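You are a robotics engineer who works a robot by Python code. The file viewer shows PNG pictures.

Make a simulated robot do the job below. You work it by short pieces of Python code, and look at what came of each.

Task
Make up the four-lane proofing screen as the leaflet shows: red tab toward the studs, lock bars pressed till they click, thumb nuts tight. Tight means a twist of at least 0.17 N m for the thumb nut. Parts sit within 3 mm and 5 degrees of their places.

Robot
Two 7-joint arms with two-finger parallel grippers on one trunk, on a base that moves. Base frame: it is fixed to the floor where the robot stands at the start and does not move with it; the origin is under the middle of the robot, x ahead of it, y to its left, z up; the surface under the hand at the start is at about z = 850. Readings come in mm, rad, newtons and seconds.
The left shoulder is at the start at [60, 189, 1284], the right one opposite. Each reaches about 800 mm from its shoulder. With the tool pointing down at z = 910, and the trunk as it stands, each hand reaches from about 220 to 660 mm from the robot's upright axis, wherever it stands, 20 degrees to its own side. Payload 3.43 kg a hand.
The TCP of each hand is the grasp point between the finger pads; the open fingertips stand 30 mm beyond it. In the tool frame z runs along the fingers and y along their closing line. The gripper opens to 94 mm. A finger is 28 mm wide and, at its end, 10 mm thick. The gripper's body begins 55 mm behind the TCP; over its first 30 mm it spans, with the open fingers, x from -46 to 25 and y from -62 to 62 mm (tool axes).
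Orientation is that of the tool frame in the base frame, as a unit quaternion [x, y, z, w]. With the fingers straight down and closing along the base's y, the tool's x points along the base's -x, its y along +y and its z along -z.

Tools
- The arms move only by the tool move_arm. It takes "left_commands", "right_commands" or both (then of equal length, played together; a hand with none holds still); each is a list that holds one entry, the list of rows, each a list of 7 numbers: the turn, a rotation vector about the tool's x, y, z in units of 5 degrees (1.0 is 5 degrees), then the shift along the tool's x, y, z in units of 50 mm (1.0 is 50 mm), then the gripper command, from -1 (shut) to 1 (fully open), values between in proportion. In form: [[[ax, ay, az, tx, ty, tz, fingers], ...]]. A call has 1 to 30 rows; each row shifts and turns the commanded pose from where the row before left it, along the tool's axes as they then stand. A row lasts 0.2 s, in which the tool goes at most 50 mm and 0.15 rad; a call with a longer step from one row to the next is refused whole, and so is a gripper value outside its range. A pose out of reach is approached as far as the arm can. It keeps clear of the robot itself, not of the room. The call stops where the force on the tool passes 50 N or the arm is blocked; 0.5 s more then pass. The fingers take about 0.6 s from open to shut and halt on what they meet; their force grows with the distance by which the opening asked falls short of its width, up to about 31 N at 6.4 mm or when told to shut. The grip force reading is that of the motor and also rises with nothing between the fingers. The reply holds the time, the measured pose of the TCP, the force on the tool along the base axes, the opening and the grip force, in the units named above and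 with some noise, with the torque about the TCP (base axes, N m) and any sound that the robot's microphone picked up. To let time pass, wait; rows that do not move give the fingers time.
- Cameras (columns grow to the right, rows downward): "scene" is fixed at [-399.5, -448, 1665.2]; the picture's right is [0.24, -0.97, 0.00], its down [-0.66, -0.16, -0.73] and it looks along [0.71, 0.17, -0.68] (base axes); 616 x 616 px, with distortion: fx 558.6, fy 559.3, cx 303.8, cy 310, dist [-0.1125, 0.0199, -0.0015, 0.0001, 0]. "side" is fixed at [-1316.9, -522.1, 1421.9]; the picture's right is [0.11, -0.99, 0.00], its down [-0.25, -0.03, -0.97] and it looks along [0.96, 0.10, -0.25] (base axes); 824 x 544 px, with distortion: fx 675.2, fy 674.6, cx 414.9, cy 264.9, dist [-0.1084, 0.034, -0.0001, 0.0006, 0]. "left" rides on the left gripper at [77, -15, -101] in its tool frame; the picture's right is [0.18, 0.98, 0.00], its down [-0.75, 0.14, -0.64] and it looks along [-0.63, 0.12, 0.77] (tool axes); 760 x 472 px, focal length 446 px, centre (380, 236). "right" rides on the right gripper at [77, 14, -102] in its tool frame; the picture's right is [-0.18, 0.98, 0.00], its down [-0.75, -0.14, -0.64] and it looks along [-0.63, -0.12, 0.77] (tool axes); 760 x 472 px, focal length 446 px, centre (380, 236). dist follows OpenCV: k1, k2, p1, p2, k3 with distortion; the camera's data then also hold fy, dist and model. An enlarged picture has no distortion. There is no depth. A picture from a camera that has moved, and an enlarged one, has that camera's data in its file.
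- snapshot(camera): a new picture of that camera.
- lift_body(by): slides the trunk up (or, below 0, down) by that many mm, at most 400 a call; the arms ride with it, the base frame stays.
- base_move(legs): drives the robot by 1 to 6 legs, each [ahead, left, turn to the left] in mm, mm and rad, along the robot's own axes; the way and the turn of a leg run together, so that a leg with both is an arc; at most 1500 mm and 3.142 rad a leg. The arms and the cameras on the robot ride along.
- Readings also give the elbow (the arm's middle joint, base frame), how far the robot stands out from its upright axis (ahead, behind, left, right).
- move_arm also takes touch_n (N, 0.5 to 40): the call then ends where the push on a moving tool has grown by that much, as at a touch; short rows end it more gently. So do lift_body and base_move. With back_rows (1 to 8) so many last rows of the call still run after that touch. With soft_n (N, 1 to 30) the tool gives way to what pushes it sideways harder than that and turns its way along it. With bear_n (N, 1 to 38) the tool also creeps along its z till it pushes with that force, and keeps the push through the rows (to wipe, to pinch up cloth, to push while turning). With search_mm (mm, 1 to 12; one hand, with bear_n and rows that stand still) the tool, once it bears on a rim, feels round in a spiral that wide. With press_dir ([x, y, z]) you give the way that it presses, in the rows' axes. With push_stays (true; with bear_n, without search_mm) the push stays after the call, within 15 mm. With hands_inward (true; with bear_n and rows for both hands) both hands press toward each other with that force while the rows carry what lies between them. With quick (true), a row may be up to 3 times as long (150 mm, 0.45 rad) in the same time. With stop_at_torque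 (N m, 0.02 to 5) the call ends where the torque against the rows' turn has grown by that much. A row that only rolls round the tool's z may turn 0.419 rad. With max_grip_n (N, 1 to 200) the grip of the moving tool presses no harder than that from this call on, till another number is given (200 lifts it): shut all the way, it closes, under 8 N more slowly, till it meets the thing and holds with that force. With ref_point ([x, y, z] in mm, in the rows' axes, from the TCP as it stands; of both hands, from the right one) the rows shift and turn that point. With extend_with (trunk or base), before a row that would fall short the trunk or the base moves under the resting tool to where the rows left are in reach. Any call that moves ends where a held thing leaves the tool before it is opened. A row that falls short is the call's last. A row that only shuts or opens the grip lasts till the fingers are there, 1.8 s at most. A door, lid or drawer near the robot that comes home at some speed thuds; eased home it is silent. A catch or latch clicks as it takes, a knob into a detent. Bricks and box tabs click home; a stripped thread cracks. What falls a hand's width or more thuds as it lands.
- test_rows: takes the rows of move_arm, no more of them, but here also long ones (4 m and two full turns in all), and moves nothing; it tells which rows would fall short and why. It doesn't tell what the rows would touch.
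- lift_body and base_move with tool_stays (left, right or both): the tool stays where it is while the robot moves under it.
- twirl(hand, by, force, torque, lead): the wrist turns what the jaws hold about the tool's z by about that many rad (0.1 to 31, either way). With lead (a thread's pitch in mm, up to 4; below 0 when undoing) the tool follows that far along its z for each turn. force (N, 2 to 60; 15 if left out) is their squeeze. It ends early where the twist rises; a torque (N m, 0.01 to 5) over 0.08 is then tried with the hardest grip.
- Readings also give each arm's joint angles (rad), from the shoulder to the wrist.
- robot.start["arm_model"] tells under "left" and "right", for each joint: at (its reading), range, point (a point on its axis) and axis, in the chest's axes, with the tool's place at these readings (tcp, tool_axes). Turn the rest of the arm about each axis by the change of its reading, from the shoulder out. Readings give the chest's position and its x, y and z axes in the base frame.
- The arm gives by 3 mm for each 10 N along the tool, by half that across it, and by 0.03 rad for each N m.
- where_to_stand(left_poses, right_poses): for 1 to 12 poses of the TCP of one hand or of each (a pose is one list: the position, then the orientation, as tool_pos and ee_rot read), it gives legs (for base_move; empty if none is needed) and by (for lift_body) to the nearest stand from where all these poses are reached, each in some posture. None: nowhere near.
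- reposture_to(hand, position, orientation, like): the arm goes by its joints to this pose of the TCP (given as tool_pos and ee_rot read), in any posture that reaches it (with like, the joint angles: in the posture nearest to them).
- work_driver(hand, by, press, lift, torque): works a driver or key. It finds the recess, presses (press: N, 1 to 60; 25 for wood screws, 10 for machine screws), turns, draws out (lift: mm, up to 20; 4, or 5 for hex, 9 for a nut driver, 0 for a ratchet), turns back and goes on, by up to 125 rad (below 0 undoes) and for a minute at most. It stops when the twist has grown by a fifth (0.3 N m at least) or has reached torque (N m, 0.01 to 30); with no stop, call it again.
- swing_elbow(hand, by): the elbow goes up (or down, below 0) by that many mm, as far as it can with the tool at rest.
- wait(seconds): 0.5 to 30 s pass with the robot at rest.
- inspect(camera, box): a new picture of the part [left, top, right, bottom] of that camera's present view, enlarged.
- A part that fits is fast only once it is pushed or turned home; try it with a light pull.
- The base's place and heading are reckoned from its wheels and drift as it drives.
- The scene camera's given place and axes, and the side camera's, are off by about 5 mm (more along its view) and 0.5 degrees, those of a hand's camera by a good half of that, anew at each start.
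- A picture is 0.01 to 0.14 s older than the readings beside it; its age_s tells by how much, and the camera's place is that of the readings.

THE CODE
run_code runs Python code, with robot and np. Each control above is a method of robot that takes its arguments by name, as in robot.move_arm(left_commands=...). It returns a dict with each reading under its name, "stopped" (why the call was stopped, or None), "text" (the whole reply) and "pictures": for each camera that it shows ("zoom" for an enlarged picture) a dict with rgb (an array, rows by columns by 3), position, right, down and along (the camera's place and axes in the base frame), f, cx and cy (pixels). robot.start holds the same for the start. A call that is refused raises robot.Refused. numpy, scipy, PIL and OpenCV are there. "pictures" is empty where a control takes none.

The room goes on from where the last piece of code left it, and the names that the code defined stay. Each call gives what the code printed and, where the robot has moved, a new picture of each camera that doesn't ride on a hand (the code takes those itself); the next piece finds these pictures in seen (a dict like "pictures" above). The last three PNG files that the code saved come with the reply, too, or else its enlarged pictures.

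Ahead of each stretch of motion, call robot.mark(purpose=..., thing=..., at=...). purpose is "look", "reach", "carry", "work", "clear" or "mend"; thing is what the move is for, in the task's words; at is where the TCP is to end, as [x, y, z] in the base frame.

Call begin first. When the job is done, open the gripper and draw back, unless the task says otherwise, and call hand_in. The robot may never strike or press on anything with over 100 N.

Request:
begin()

```text
The code runs in /workdir/runs/start0.
clock: 0.0
left_tool_pos: [449.3, 202.5, 1095.9]
left_ee_rot: [0.0, 1.0, 0.001, -0.001]
left_wrist_force: [0.2, 0.0, 0.1]
left_torque: [0.02, 0.02, 0.04]
left_width: 94.1
left_gripper_force: 0.1
left_joint angles: [0.035, 0.468, 0.349, 1.745, 0.0, 0.578, -0.035]
left_elbow: [270.0, 192.7, 1506.6]
right_tool_pos: [323.5, -432.7, 1114.7]
right_ee_rot: [0.001, 1.0, 0.0, -0.001]
right_wrist_force: [-0.3, 0.0, 0.0]
right_torque: [-0.03, 0.0, 0.02]
right_width: 93.8
right_gripper_force: 0.1
right_joint angles: [0.75, 0.243, 0.55, 1.749, 0.0, 0.599, -0.75]
right_elbow: [189.8, -308.4, 1523.2]
trunk travel left (down, up): [-856.0, 134.0]
robot x, y, heading: [-3.3, 3.2, -0.001]
stands out: [496.0, 230.0, 264.0, 495.0]
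chest position: [1.0, -0.4, 1283.4]
chest axes: [[1.0, 0.0, -0.0014], [0.0, 1.0, 0.0007], [0.0014, -0.0007, 1.0]]
at 0 s; pictures: scene, side
```

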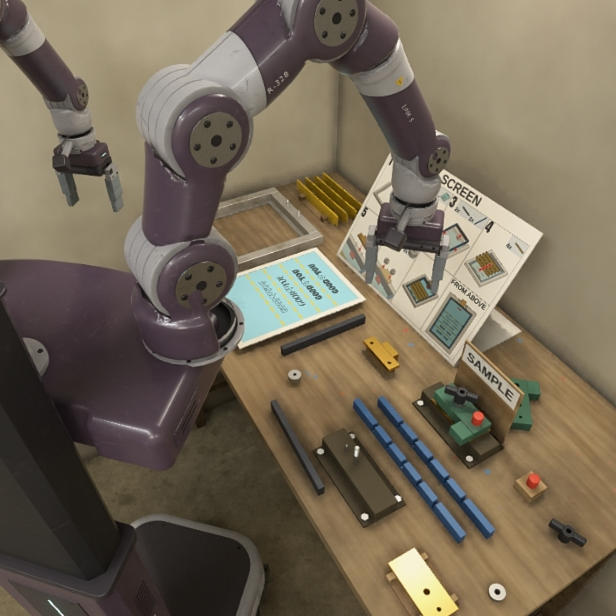

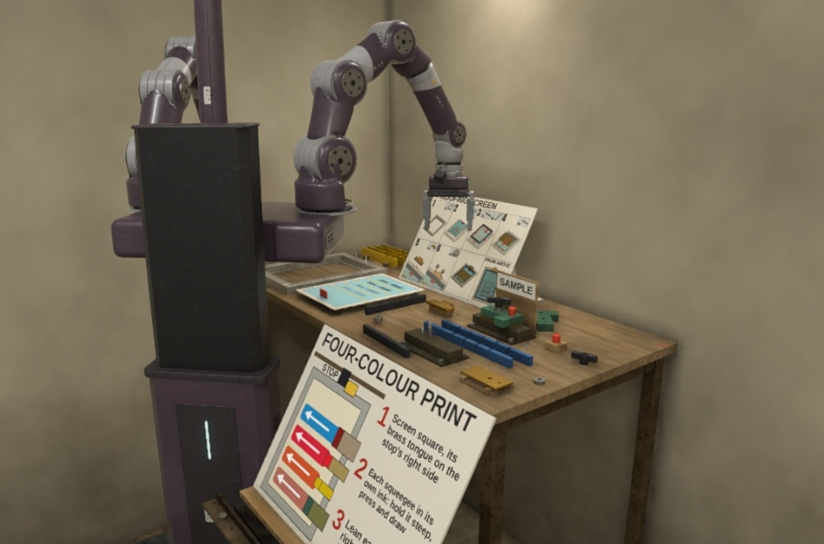

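```python
from PIL import Image
import cv2
def sv(p,name,scale=1):
    im=Image.fromarray(p['rgb'] if isinstance(p,dict) else p)
    if scale!=1: im=im.resize((int(im.width*scale),int(im.height*scale)),Image.LANCZOS)
    im.save(name)
r=robot.inspect(camera='side',box=[395,185,545,315]); print(r['text']); print({k:v for k,v in r['pictures']['zoom'].items() if k!='rgb'}, r['pictures']['zoom']['rgb'].shape)
sv(r['pictures']['zoom'],'a.png')
L0=robot.snapshot(camera='left'); R0=robot.snapshot(camera='right')
print(L0['pictures'].keys())
sv(L0['pictures']['left'],'b.png'); sv(R0['pictures']['right'],'c.png')
print(robot.start.keys())
print(robot.start['arm_model'])
```

```text
4.15 times; it has an f, cx and cy of its own
{'position': array([-1316.9,  -522.1,  1421.9]), 'right': array([ 0.1051, -0.9945,  0.    ]), 'down': array([-0.2523, -0.0267, -0.9673]), 'along': array([ 0.9619,  0.1017, -0.2538]), 'f': 2803.8, 'cx': 181.9, 'cy': 333.7, 'age_s': 0.019} (543, 824, 3)
dict_keys(['left'])
dict_keys(['stopped', 'text', 'clock', 'left_tool_pos', 'left_ee_rot', 'left_wrist_force', 'left_torque', 'left_width', 'left_gripper_force', 'left_joint angles', 'left_elbow', 'right_tool_pos', 'right_ee_rot', 'right_wrist_force', 'right_torque', 'right_width', 'right_gripper_force', 'right_joint angles', 'right_elbow', 'trunk travel left (down, up)', 'robot x, y, heading', 'stands out', 'chest position', 'chest axes', 'pictures', 'arm_model'])
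{'left': {'at': [0.03578, 0.46827, 0.34941, 1.74498, 0.0, 0.57823, -0.03578], 'range': [[-2.25147, 2.25147], [-0.31416, 2.70526], [-0.45379, 1.65806], [0.03491, 2.56563], [-2.86234, 2.86234], [-2.00713, 0.95993], [-3.00197, 3.00197]], 'point': [[58.3, 189.6, -99.6], [58.2, 189.7, 0.4], [129.6, 192.3, 142.1], [268.9, 197.4, 225.6], [345.3, 200.0, 172.2], [446.1, 203.5, 18.4], [446.2, 203.5, -51.6]], 'axis': [[-0.0014, 0.0007, 1.0], [-0.0357, 0.9994, -0.0007], [-0.0357, 0.9994, -0.0007], [-0.0357, 0.9994, -0.0007], [-0.5478, -0.019, 0.8364], [-0.0357, 0.9994, -0.0007], [-0.0018, 0.0006, 1.0]], 'slides': [False, False, False, False, False, False, False], 'tcp': [446.4, 203.4, -186.6], 'tool_axes': [[-1.0, 0.0001, -0.0018], [0.0001, 1.0, -0.0006], [0.0018, -0.0006, -1.0]]}, 'right': {'at': [0.75102, 0.24295, 0.54943, 1.74934, 0.00035, 0.59952, -0.75136], 'range': [[-2.25147, 2.25147], [-0.31416, 2.70526], [-0.45379, 1.65806], [0.03491, 2.56563], [-2.86234, 2.86234], [-2.00713, 0.95993], [-3.00197, 3.00197]], 'point': [[58.3, -188.1, -99.4], [58.2, -188.0, 0.6], [85.8, -214.0, 154.8], [186.2, -307.7, 241.7], [242.9, -360.6, 190.0], [319.0, -431.5, 38.3], [319.1, -431.6, -31.7]], 'axis': [[0.0014, -0.0007, -1.0], [0.6824, 0.731, 0.0005], [0.6824, 0.731, 0.0005], [0.6824, 0.731, 0.0005], [0.4138, -0.3857, -0.8246], [0.6826, 0.7308, 0.0007], [0.0018, -0.0007, -1.0]], 'slides': [False, False, False, False, False, False, False], 'tcp': [319.3, -431.7, -166.7], 'tool_axes': [[-1.0, 0.0, -0.0018], [0.0, 1.0, -0.0007], [0.0018, -0.0007, -1.0]]}}
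at 0 s; pictures: a.png, b.png, c.png
```

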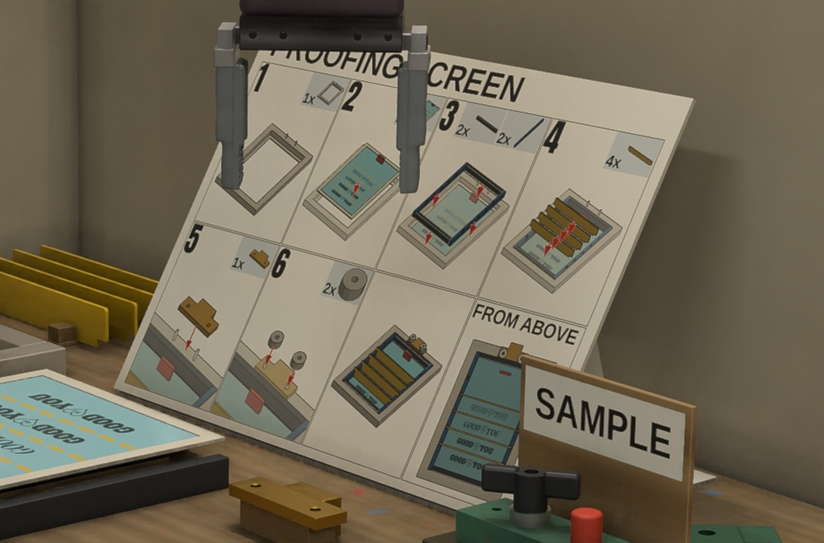

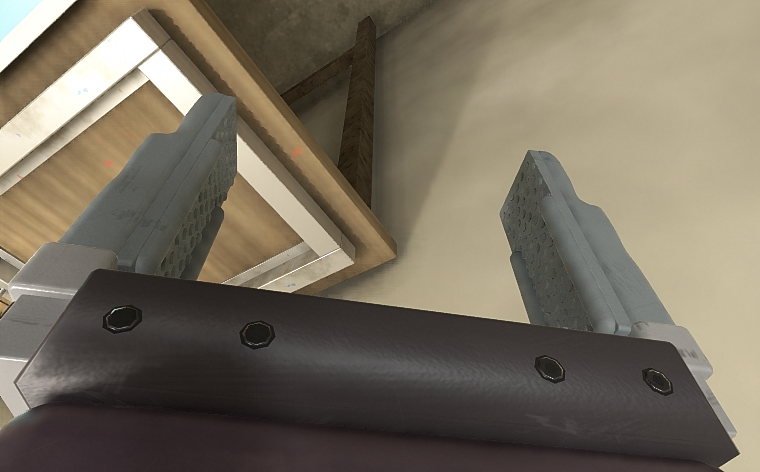

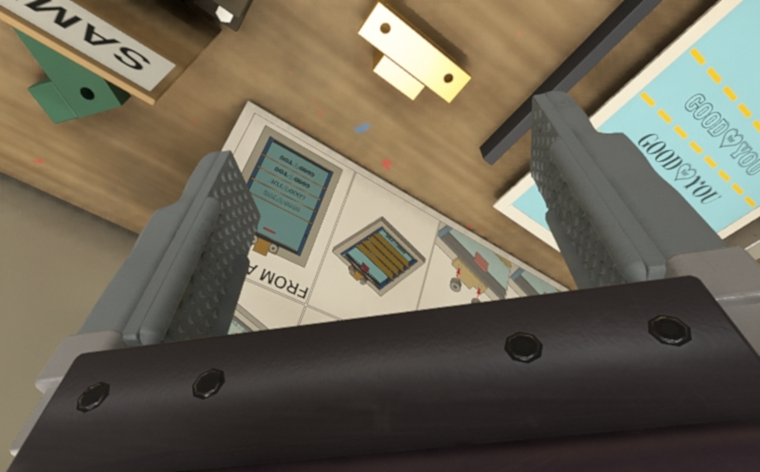

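```python
def insp(cam,box,name=None,scale=1):
    r=robot.inspect(camera=cam,box=box)
    p=r['pictures']['zoom']
    if name: sv(p,name,scale)
    return p
insp('side',[420,195,480,245],'a.png')
insp('side',[465,200,535,260],'b.png')
insp('side',[398,235,485,295],'c.png')
```

```text
at 0 s; pictures: a.png, b.png, c.png
```

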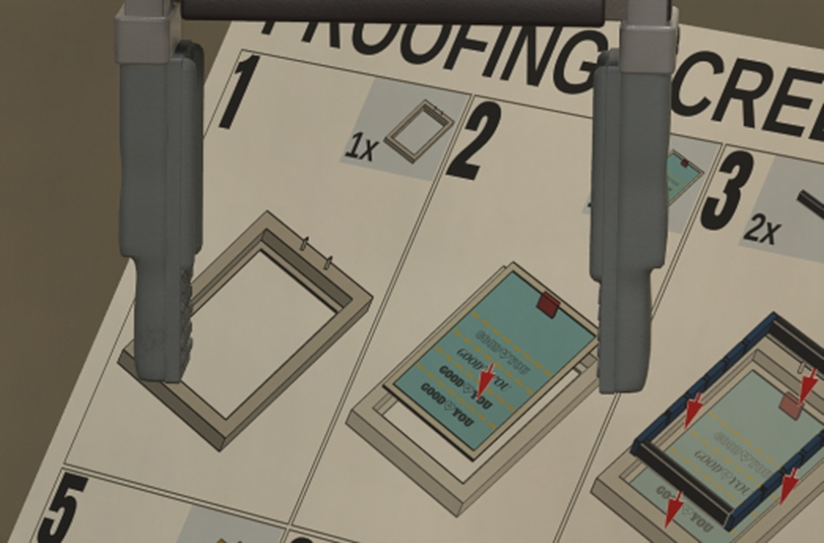

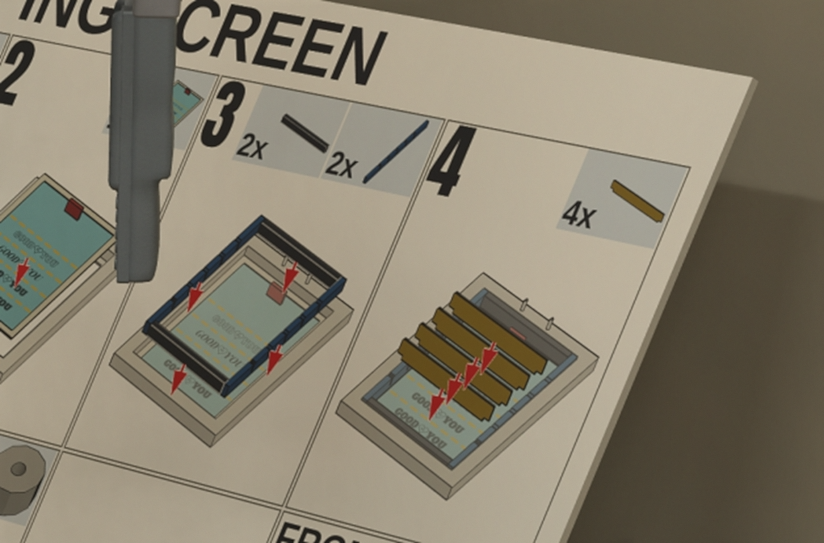

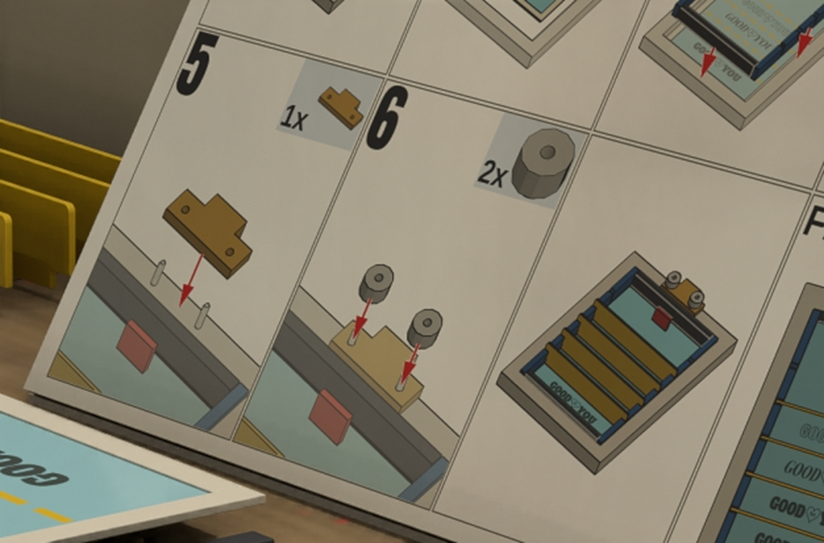

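```python
insp('scene',[420,190,540,310],'a.png',1.5)
insp('scene',[390,255,500,365],'b.png',1.5)
insp('scene',[330,190,440,300],'c.png',1.5)
```

```text
at 0 s; pictures: a.png, b.png, c.png
```

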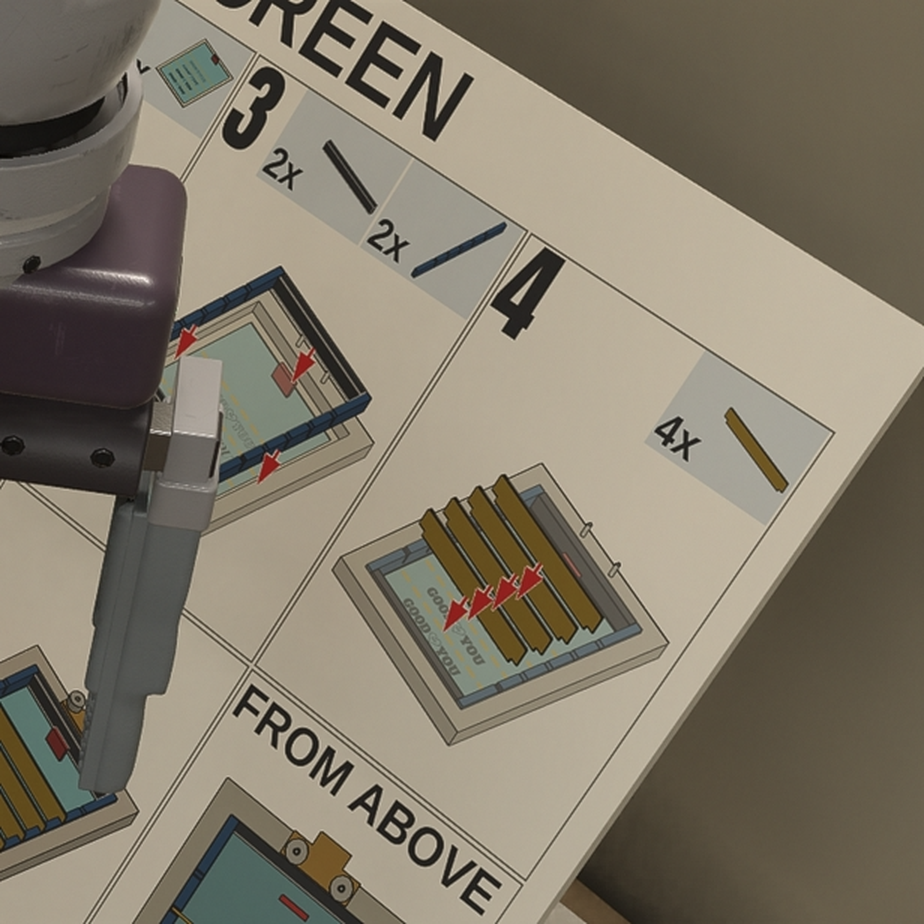

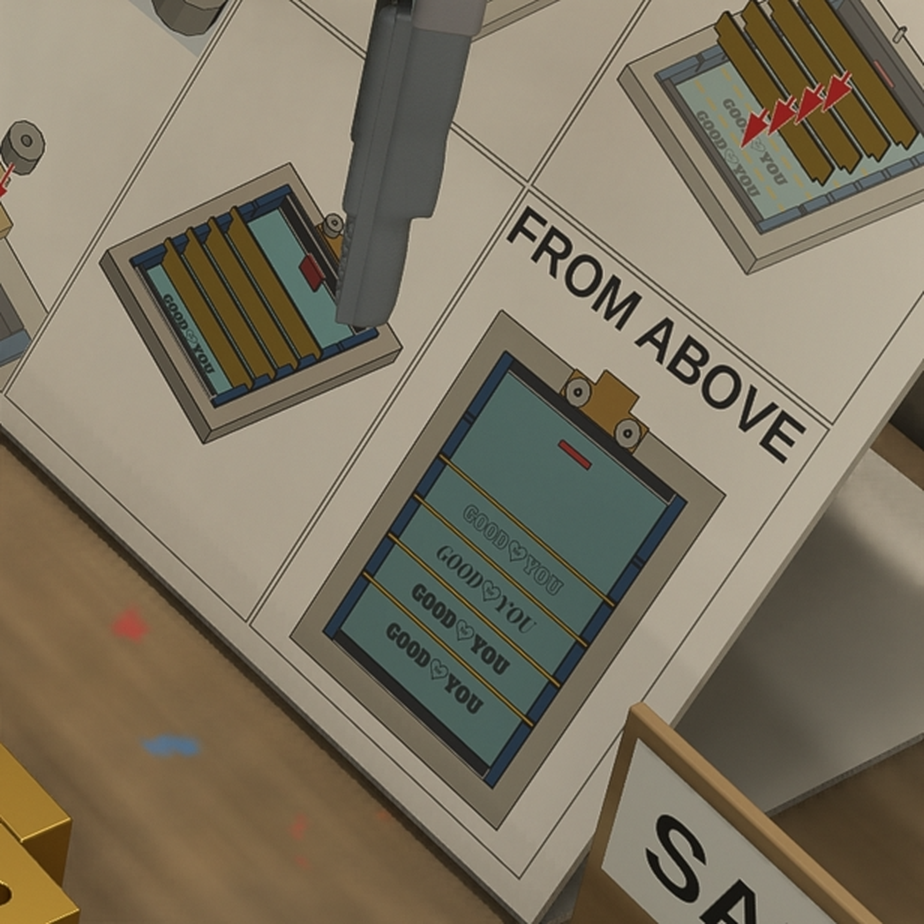

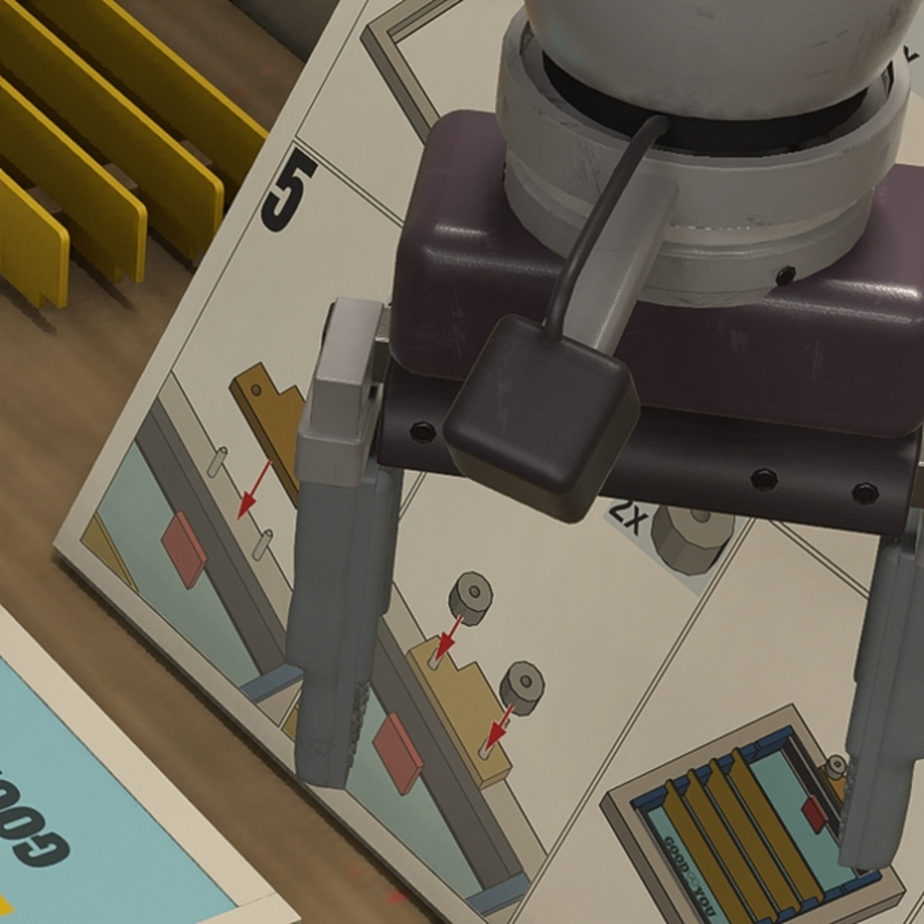

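```python
insp('scene',[205,160,375,330],'a.png',1.5)
insp('scene',[220,240,420,440],'b.png',1.5)
insp('scene',[260,330,600,616],'c.png',1.5)
```

```text
at 0 s; pictures: a.png, b.png, c.png
```

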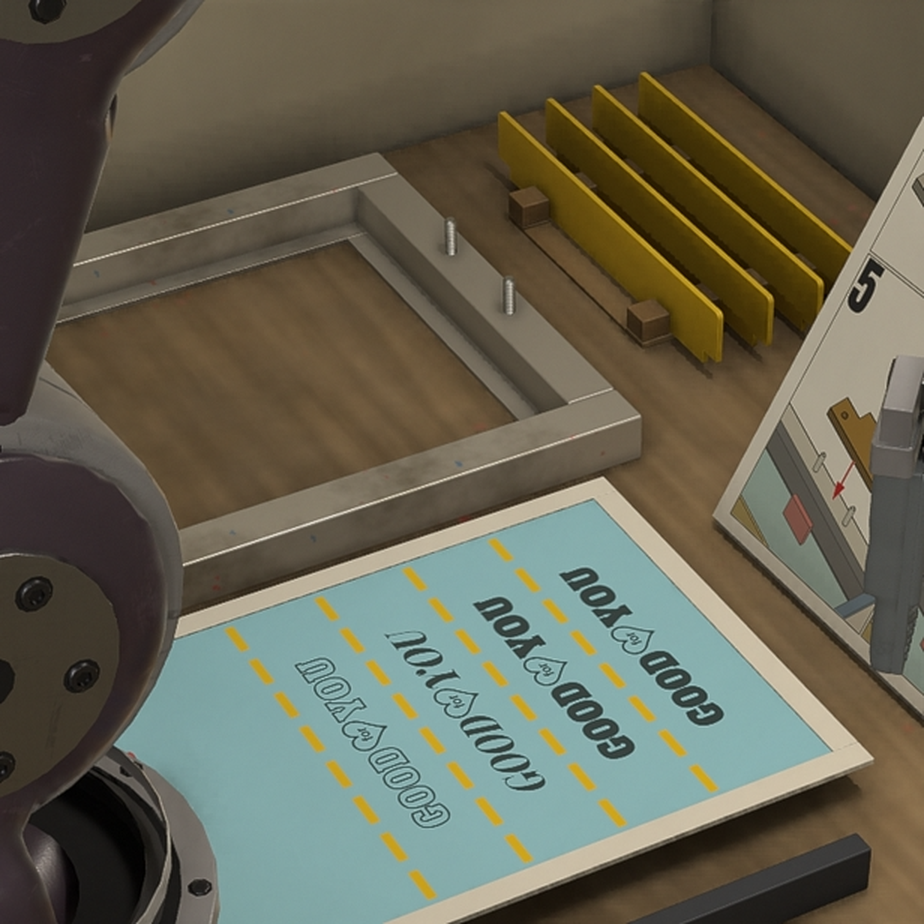

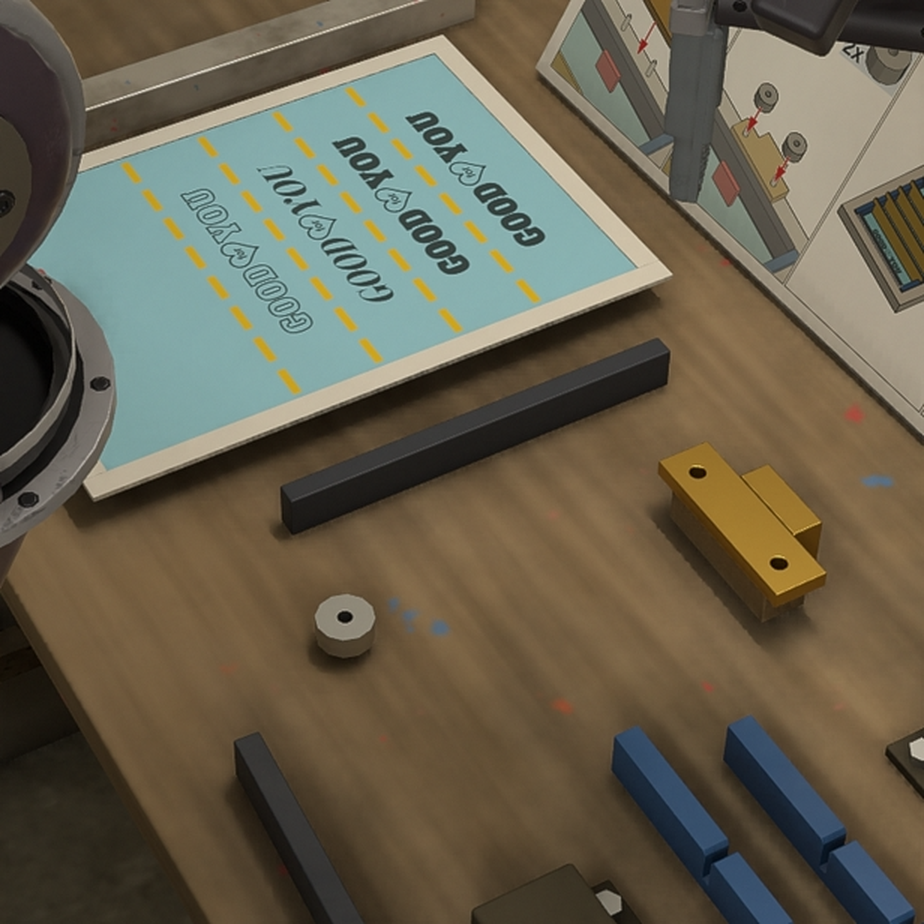

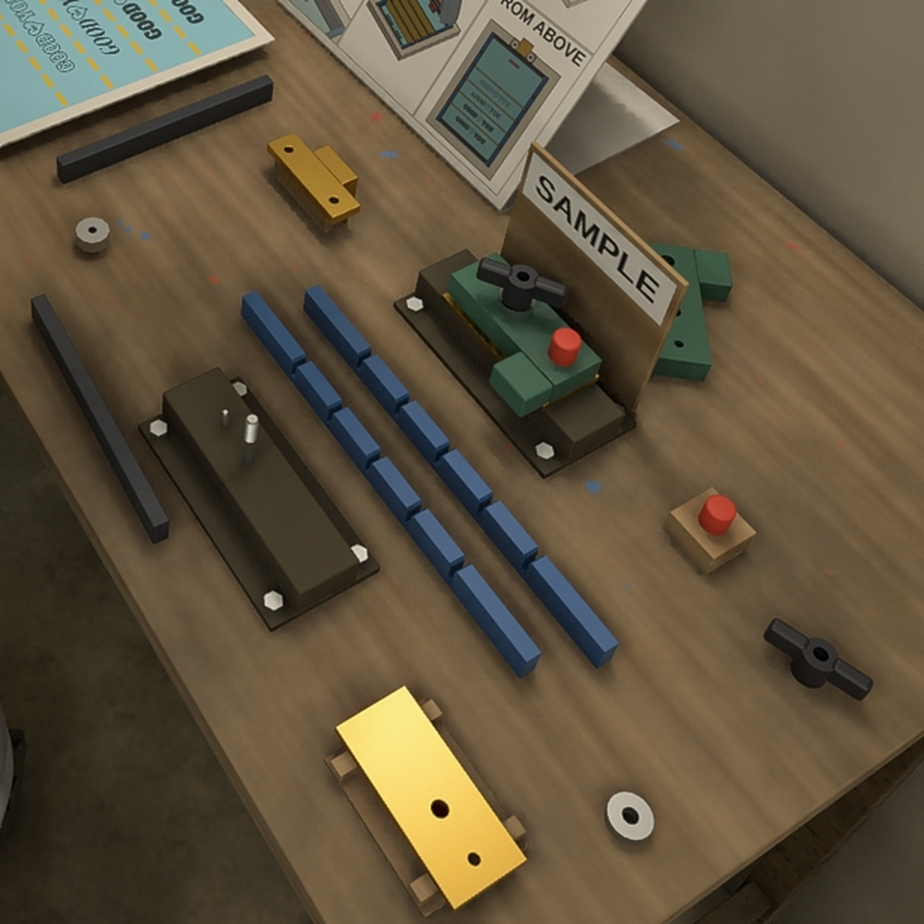

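```python
from scipy.spatial.transform import Rotation as Rot
np.set_printoptions(precision=2,suppress=True,linewidth=160)
def cam_R(p): return np.array([p['right'],p['down'],p['along']],float)
def proj(p,P):
    P=np.asarray(P,float); Q=(P-np.asarray(p['position']))@cam_R(p).T
    x=Q[...,0]/Q[...,2]; y=Q[...,1]/Q[...,2]
    if p.get('dist') is not None:
        k1,k2,p1,p2,k3=p['dist']; r2=x*x+y*y; k=1+k1*r2+k2*r2*r2+k3*r2**3
        x,y=x*k+2*p1*x*y+p2*(r2+2*x*x), y*k+p1*(r2+2*y*y)+2*p2*x*y
    return np.stack([p['f']*x+p['cx'],p.get('fy',p['f'])*y+p['cy']],-1)
def ray(p,uv):
    u,v=uv
    if p.get('dist') is not None:
        K=np.array([[p['f'],0,p['cx']],[0,p.get('fy',p['f']),p['cy']],[0,0,1.]])
        x,y=cv2.undistortPoints(np.array([[[u,v]]],float),K,np.array(p['dist'],float))[0,0]
    else: x=(u-p['cx'])/p['f']; y=(v-p['cy'])/p.get('fy',p['f'])
    d=np.array([x,y,1.])@cam_R(p); return np.asarray(p['position'],float),d/np.linalg.norm(d)
def onz(p,uv,z):
    o,d=ray(p,uv); return o+d*(z-o[2])/d[2]
def tri(*obs):
    A=np.zeros((3,3));b=np.zeros(3)
    for p,uv in obs:
        o,d=ray(p,uv); M=np.eye(3)-np.outer(d,d); A+=M;b+=M@o
    X=np.linalg.solve(A,b)
    return X,[round(float(np.linalg.norm(np.cross(X-ray(p,uv)[0],ray(p,uv)[1]))),2) for p,uv in obs]
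def ortho(p,c,z,w,h,s,ang=0,grid=None):
    # image up = direction ang (deg from +x), centre c, w x h mm, s px/mm
    a=np.radians(ang); up=np.array([np.cos(a),np.sin(a)]); rt=np.array([np.sin(a),-np.cos(a)])
    W,H=int(w*s),int(h*s)
    jj,ii=np.meshgrid(np.arange(W),np.arange(H))
    xy=np.array(c[:2])+((jj-W/2)/s)[...,None]*rt+((H/2-ii)/s)[...,None]*up
    uv=proj(p,np.dstack([xy,np.full((H,W),z)])).astype(np.float32)
    im=cv2.remap(p['rgb'],uv[...,0],uv[...,1],cv2.INTER_CUBIC)
    if grid:
        im=im.copy()
        cu=np.dot(c[:2],up); cl=-np.dot(c[:2],rt)
        for g in np.arange(np.ceil((cu-h/2)/grid)*grid,cu+h/2,grid):
            i=int(round(H/2-(g-cu)*s)); 
            if 0<=i<H: im[i]=(im[i]*0.6+np.array([0,255,0])*0.4).astype(np.uint8); cv2.putText(im,'%d'%g,(2,i-2),0,0.4,(255,255,255),1)
        for g in np.arange(np.ceil((cl-w/2)/grid)*grid,cl+w/2,grid):
            j=int(round(W/2-(g-cl)*s))
            if 0<=j<W: im[:,j]=(im[:,j]*0.6+np.array([0,255,0])*0.4).astype(np.uint8); cv2.putText(im,'%d'%g,(j+2,12),0,0.4,(255,255,255),1)
    return im
S0=robot.start['pictures']['scene']; D0=robot.start['pictures']['side']
print({k:v for k,v in S0.items() if k!='rgb'})
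sv(ortho(S0,[300,-350],850,1400,1000,0.9,0,100),'a.png')
insp('side',[255,235,415,335],'b.png',1.5)
sv(ortho(L0['pictures']['left'],[450,50],850,700,600,1.5,0,50),'c.png')
```

```text
{'position': array([-399.5, -448. , 1665.2]), 'right': array([ 0.24, -0.97,  0.  ]), 'down': array([-0.66, -0.16, -0.73]), 'along': array([ 0.71,  0.17, -0.68]), 'f': 558.6, 'cx': 303.8, 'cy': 310.0, 'fy': 559.3, 'dist': array([-0.11,  0.02, -0.  ,  0.  ,  0.  ]), 'model': 'radial', 'age_s': 0.031}
at 0 s; pictures: a.png, b.png, c.png
```

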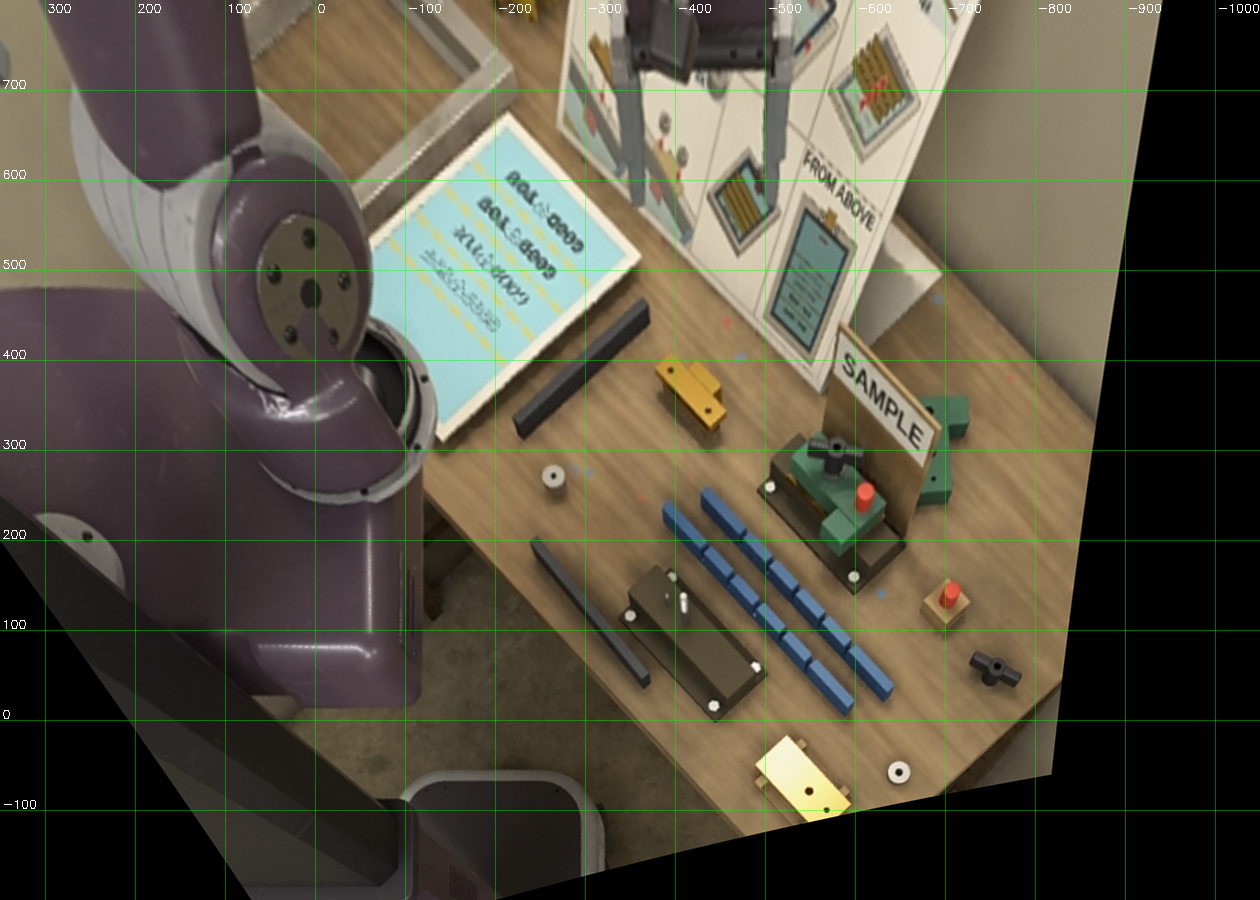

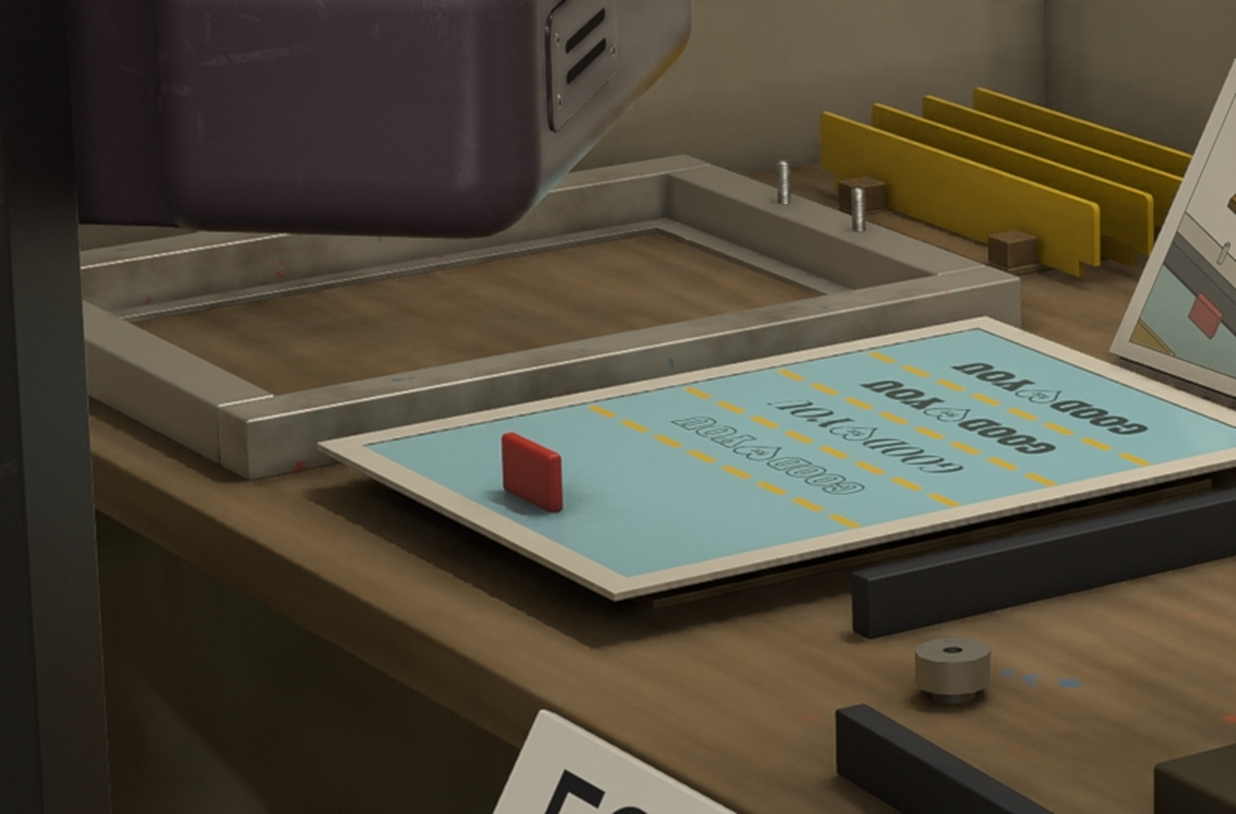

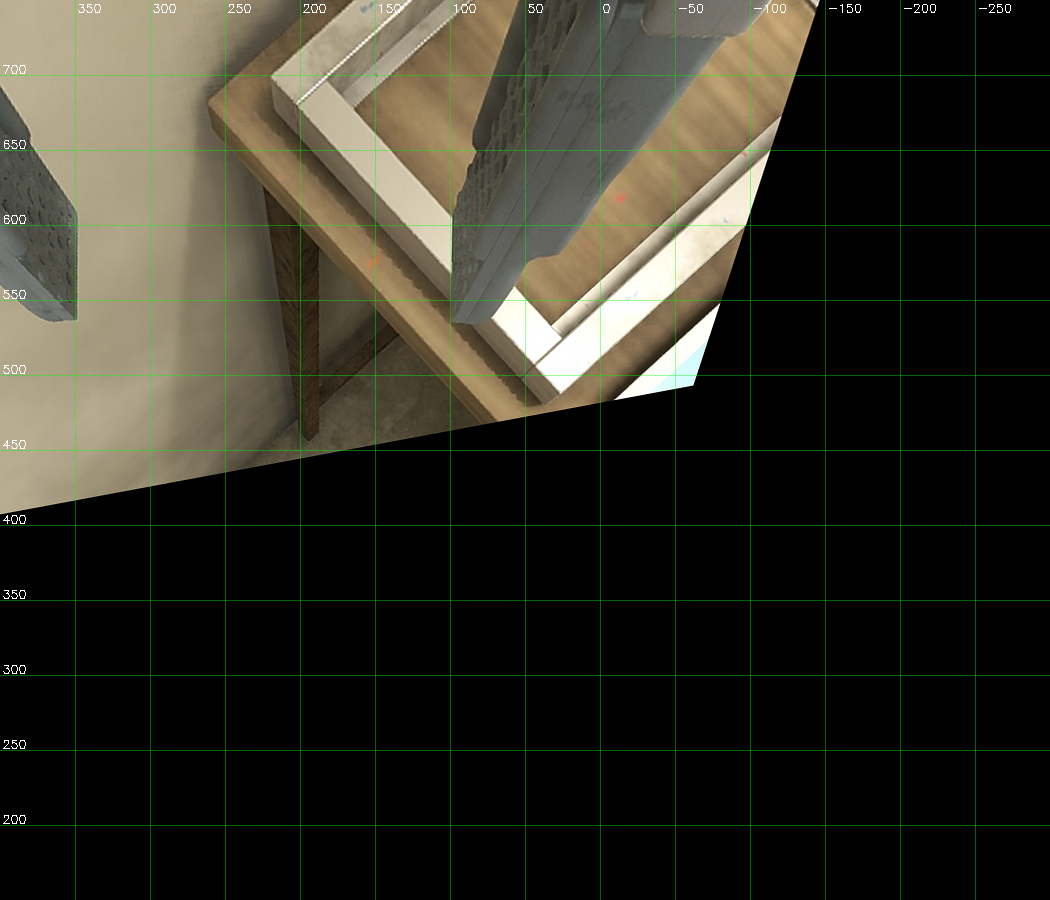

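```python
insp('side',[350,280,530,400],'a.png',1.5)
insp('side',[470,270,680,410],'b.png',1.5)
sv(ortho(S0,[400,-300],850,1600,800,0.9,-42,100),'c.png')
```

```text
at 0 s; pictures: a.png, b.png, c.png
```

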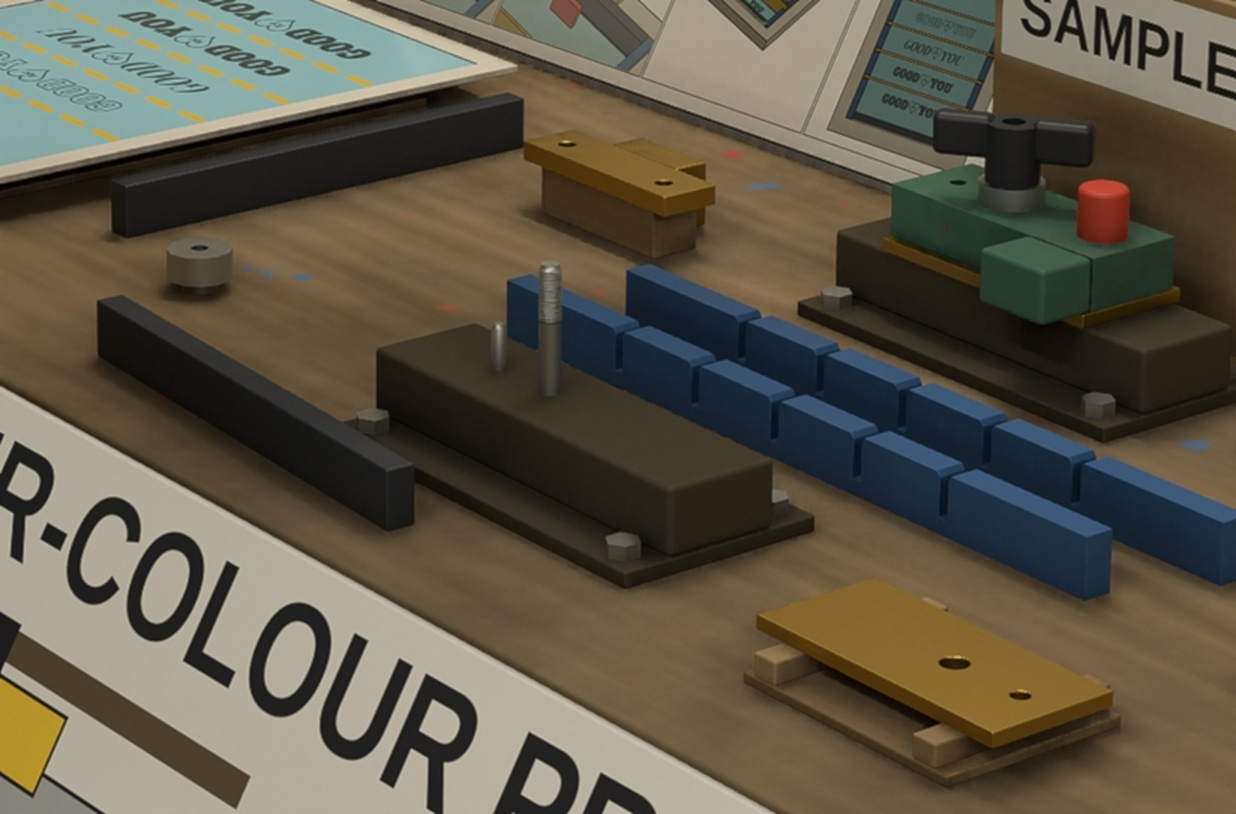

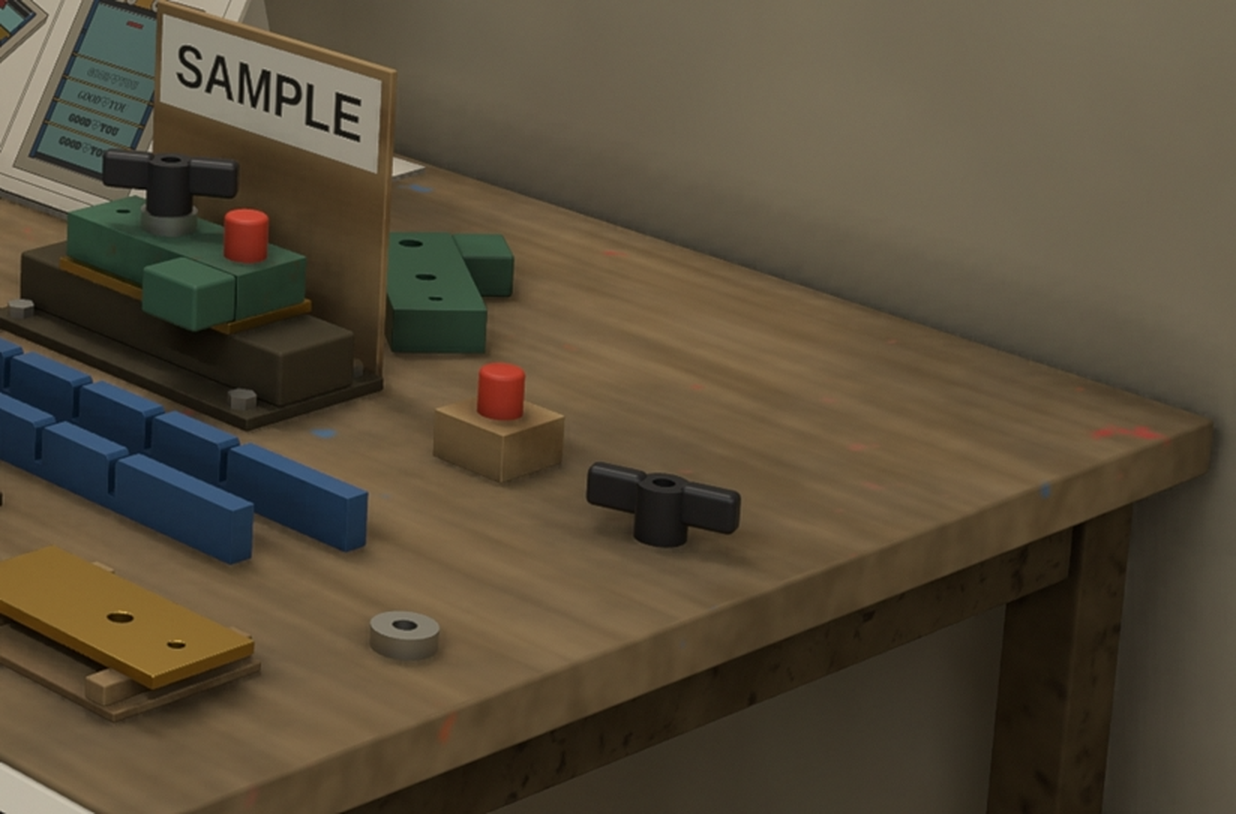

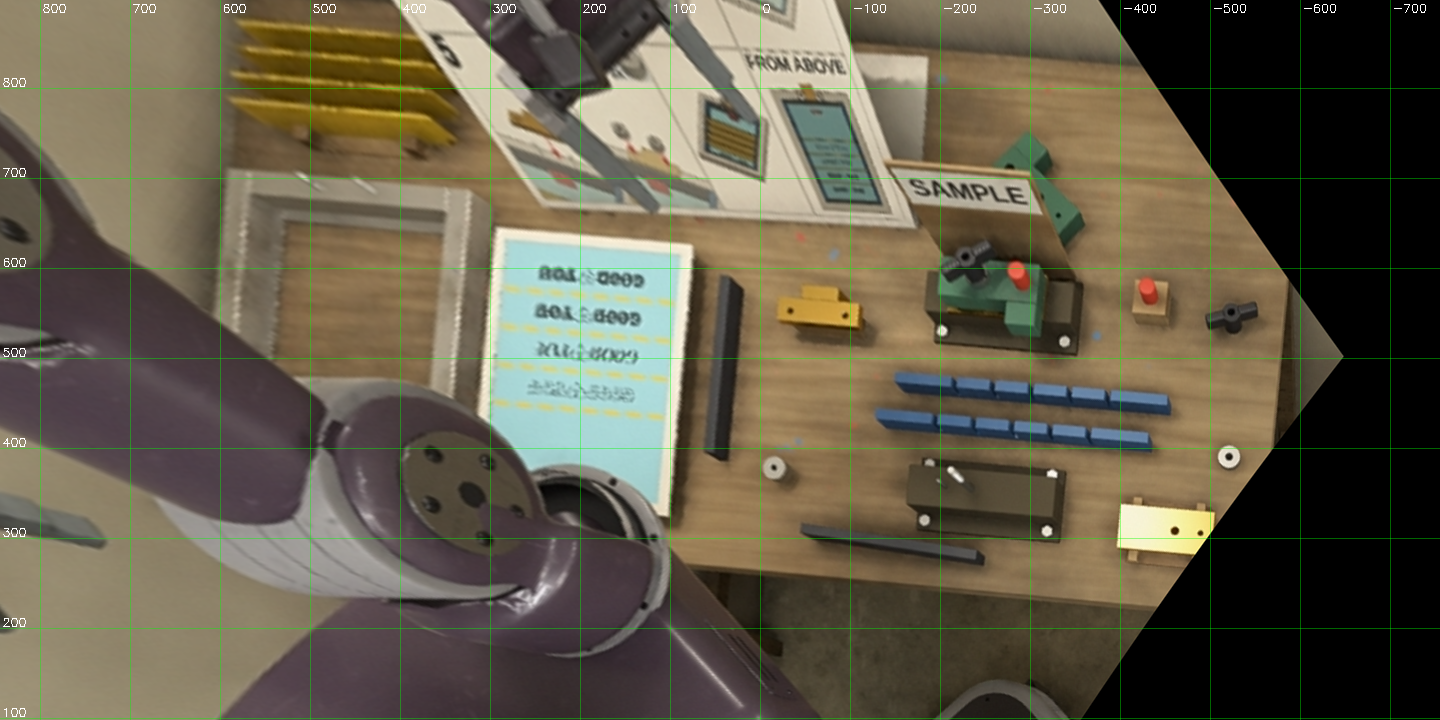

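```python
sv(ortho(R0['pictures']['right'],[400,-400],850,1000,700,1.2,-47,100),'a.png')
insp('right',[0,0,300,250],'b.png',1.5)
insp('side',[100,300,560,544],'c.png',1.5)
```

```text
at 0 s; pictures: a.png, b.png, c.png
```

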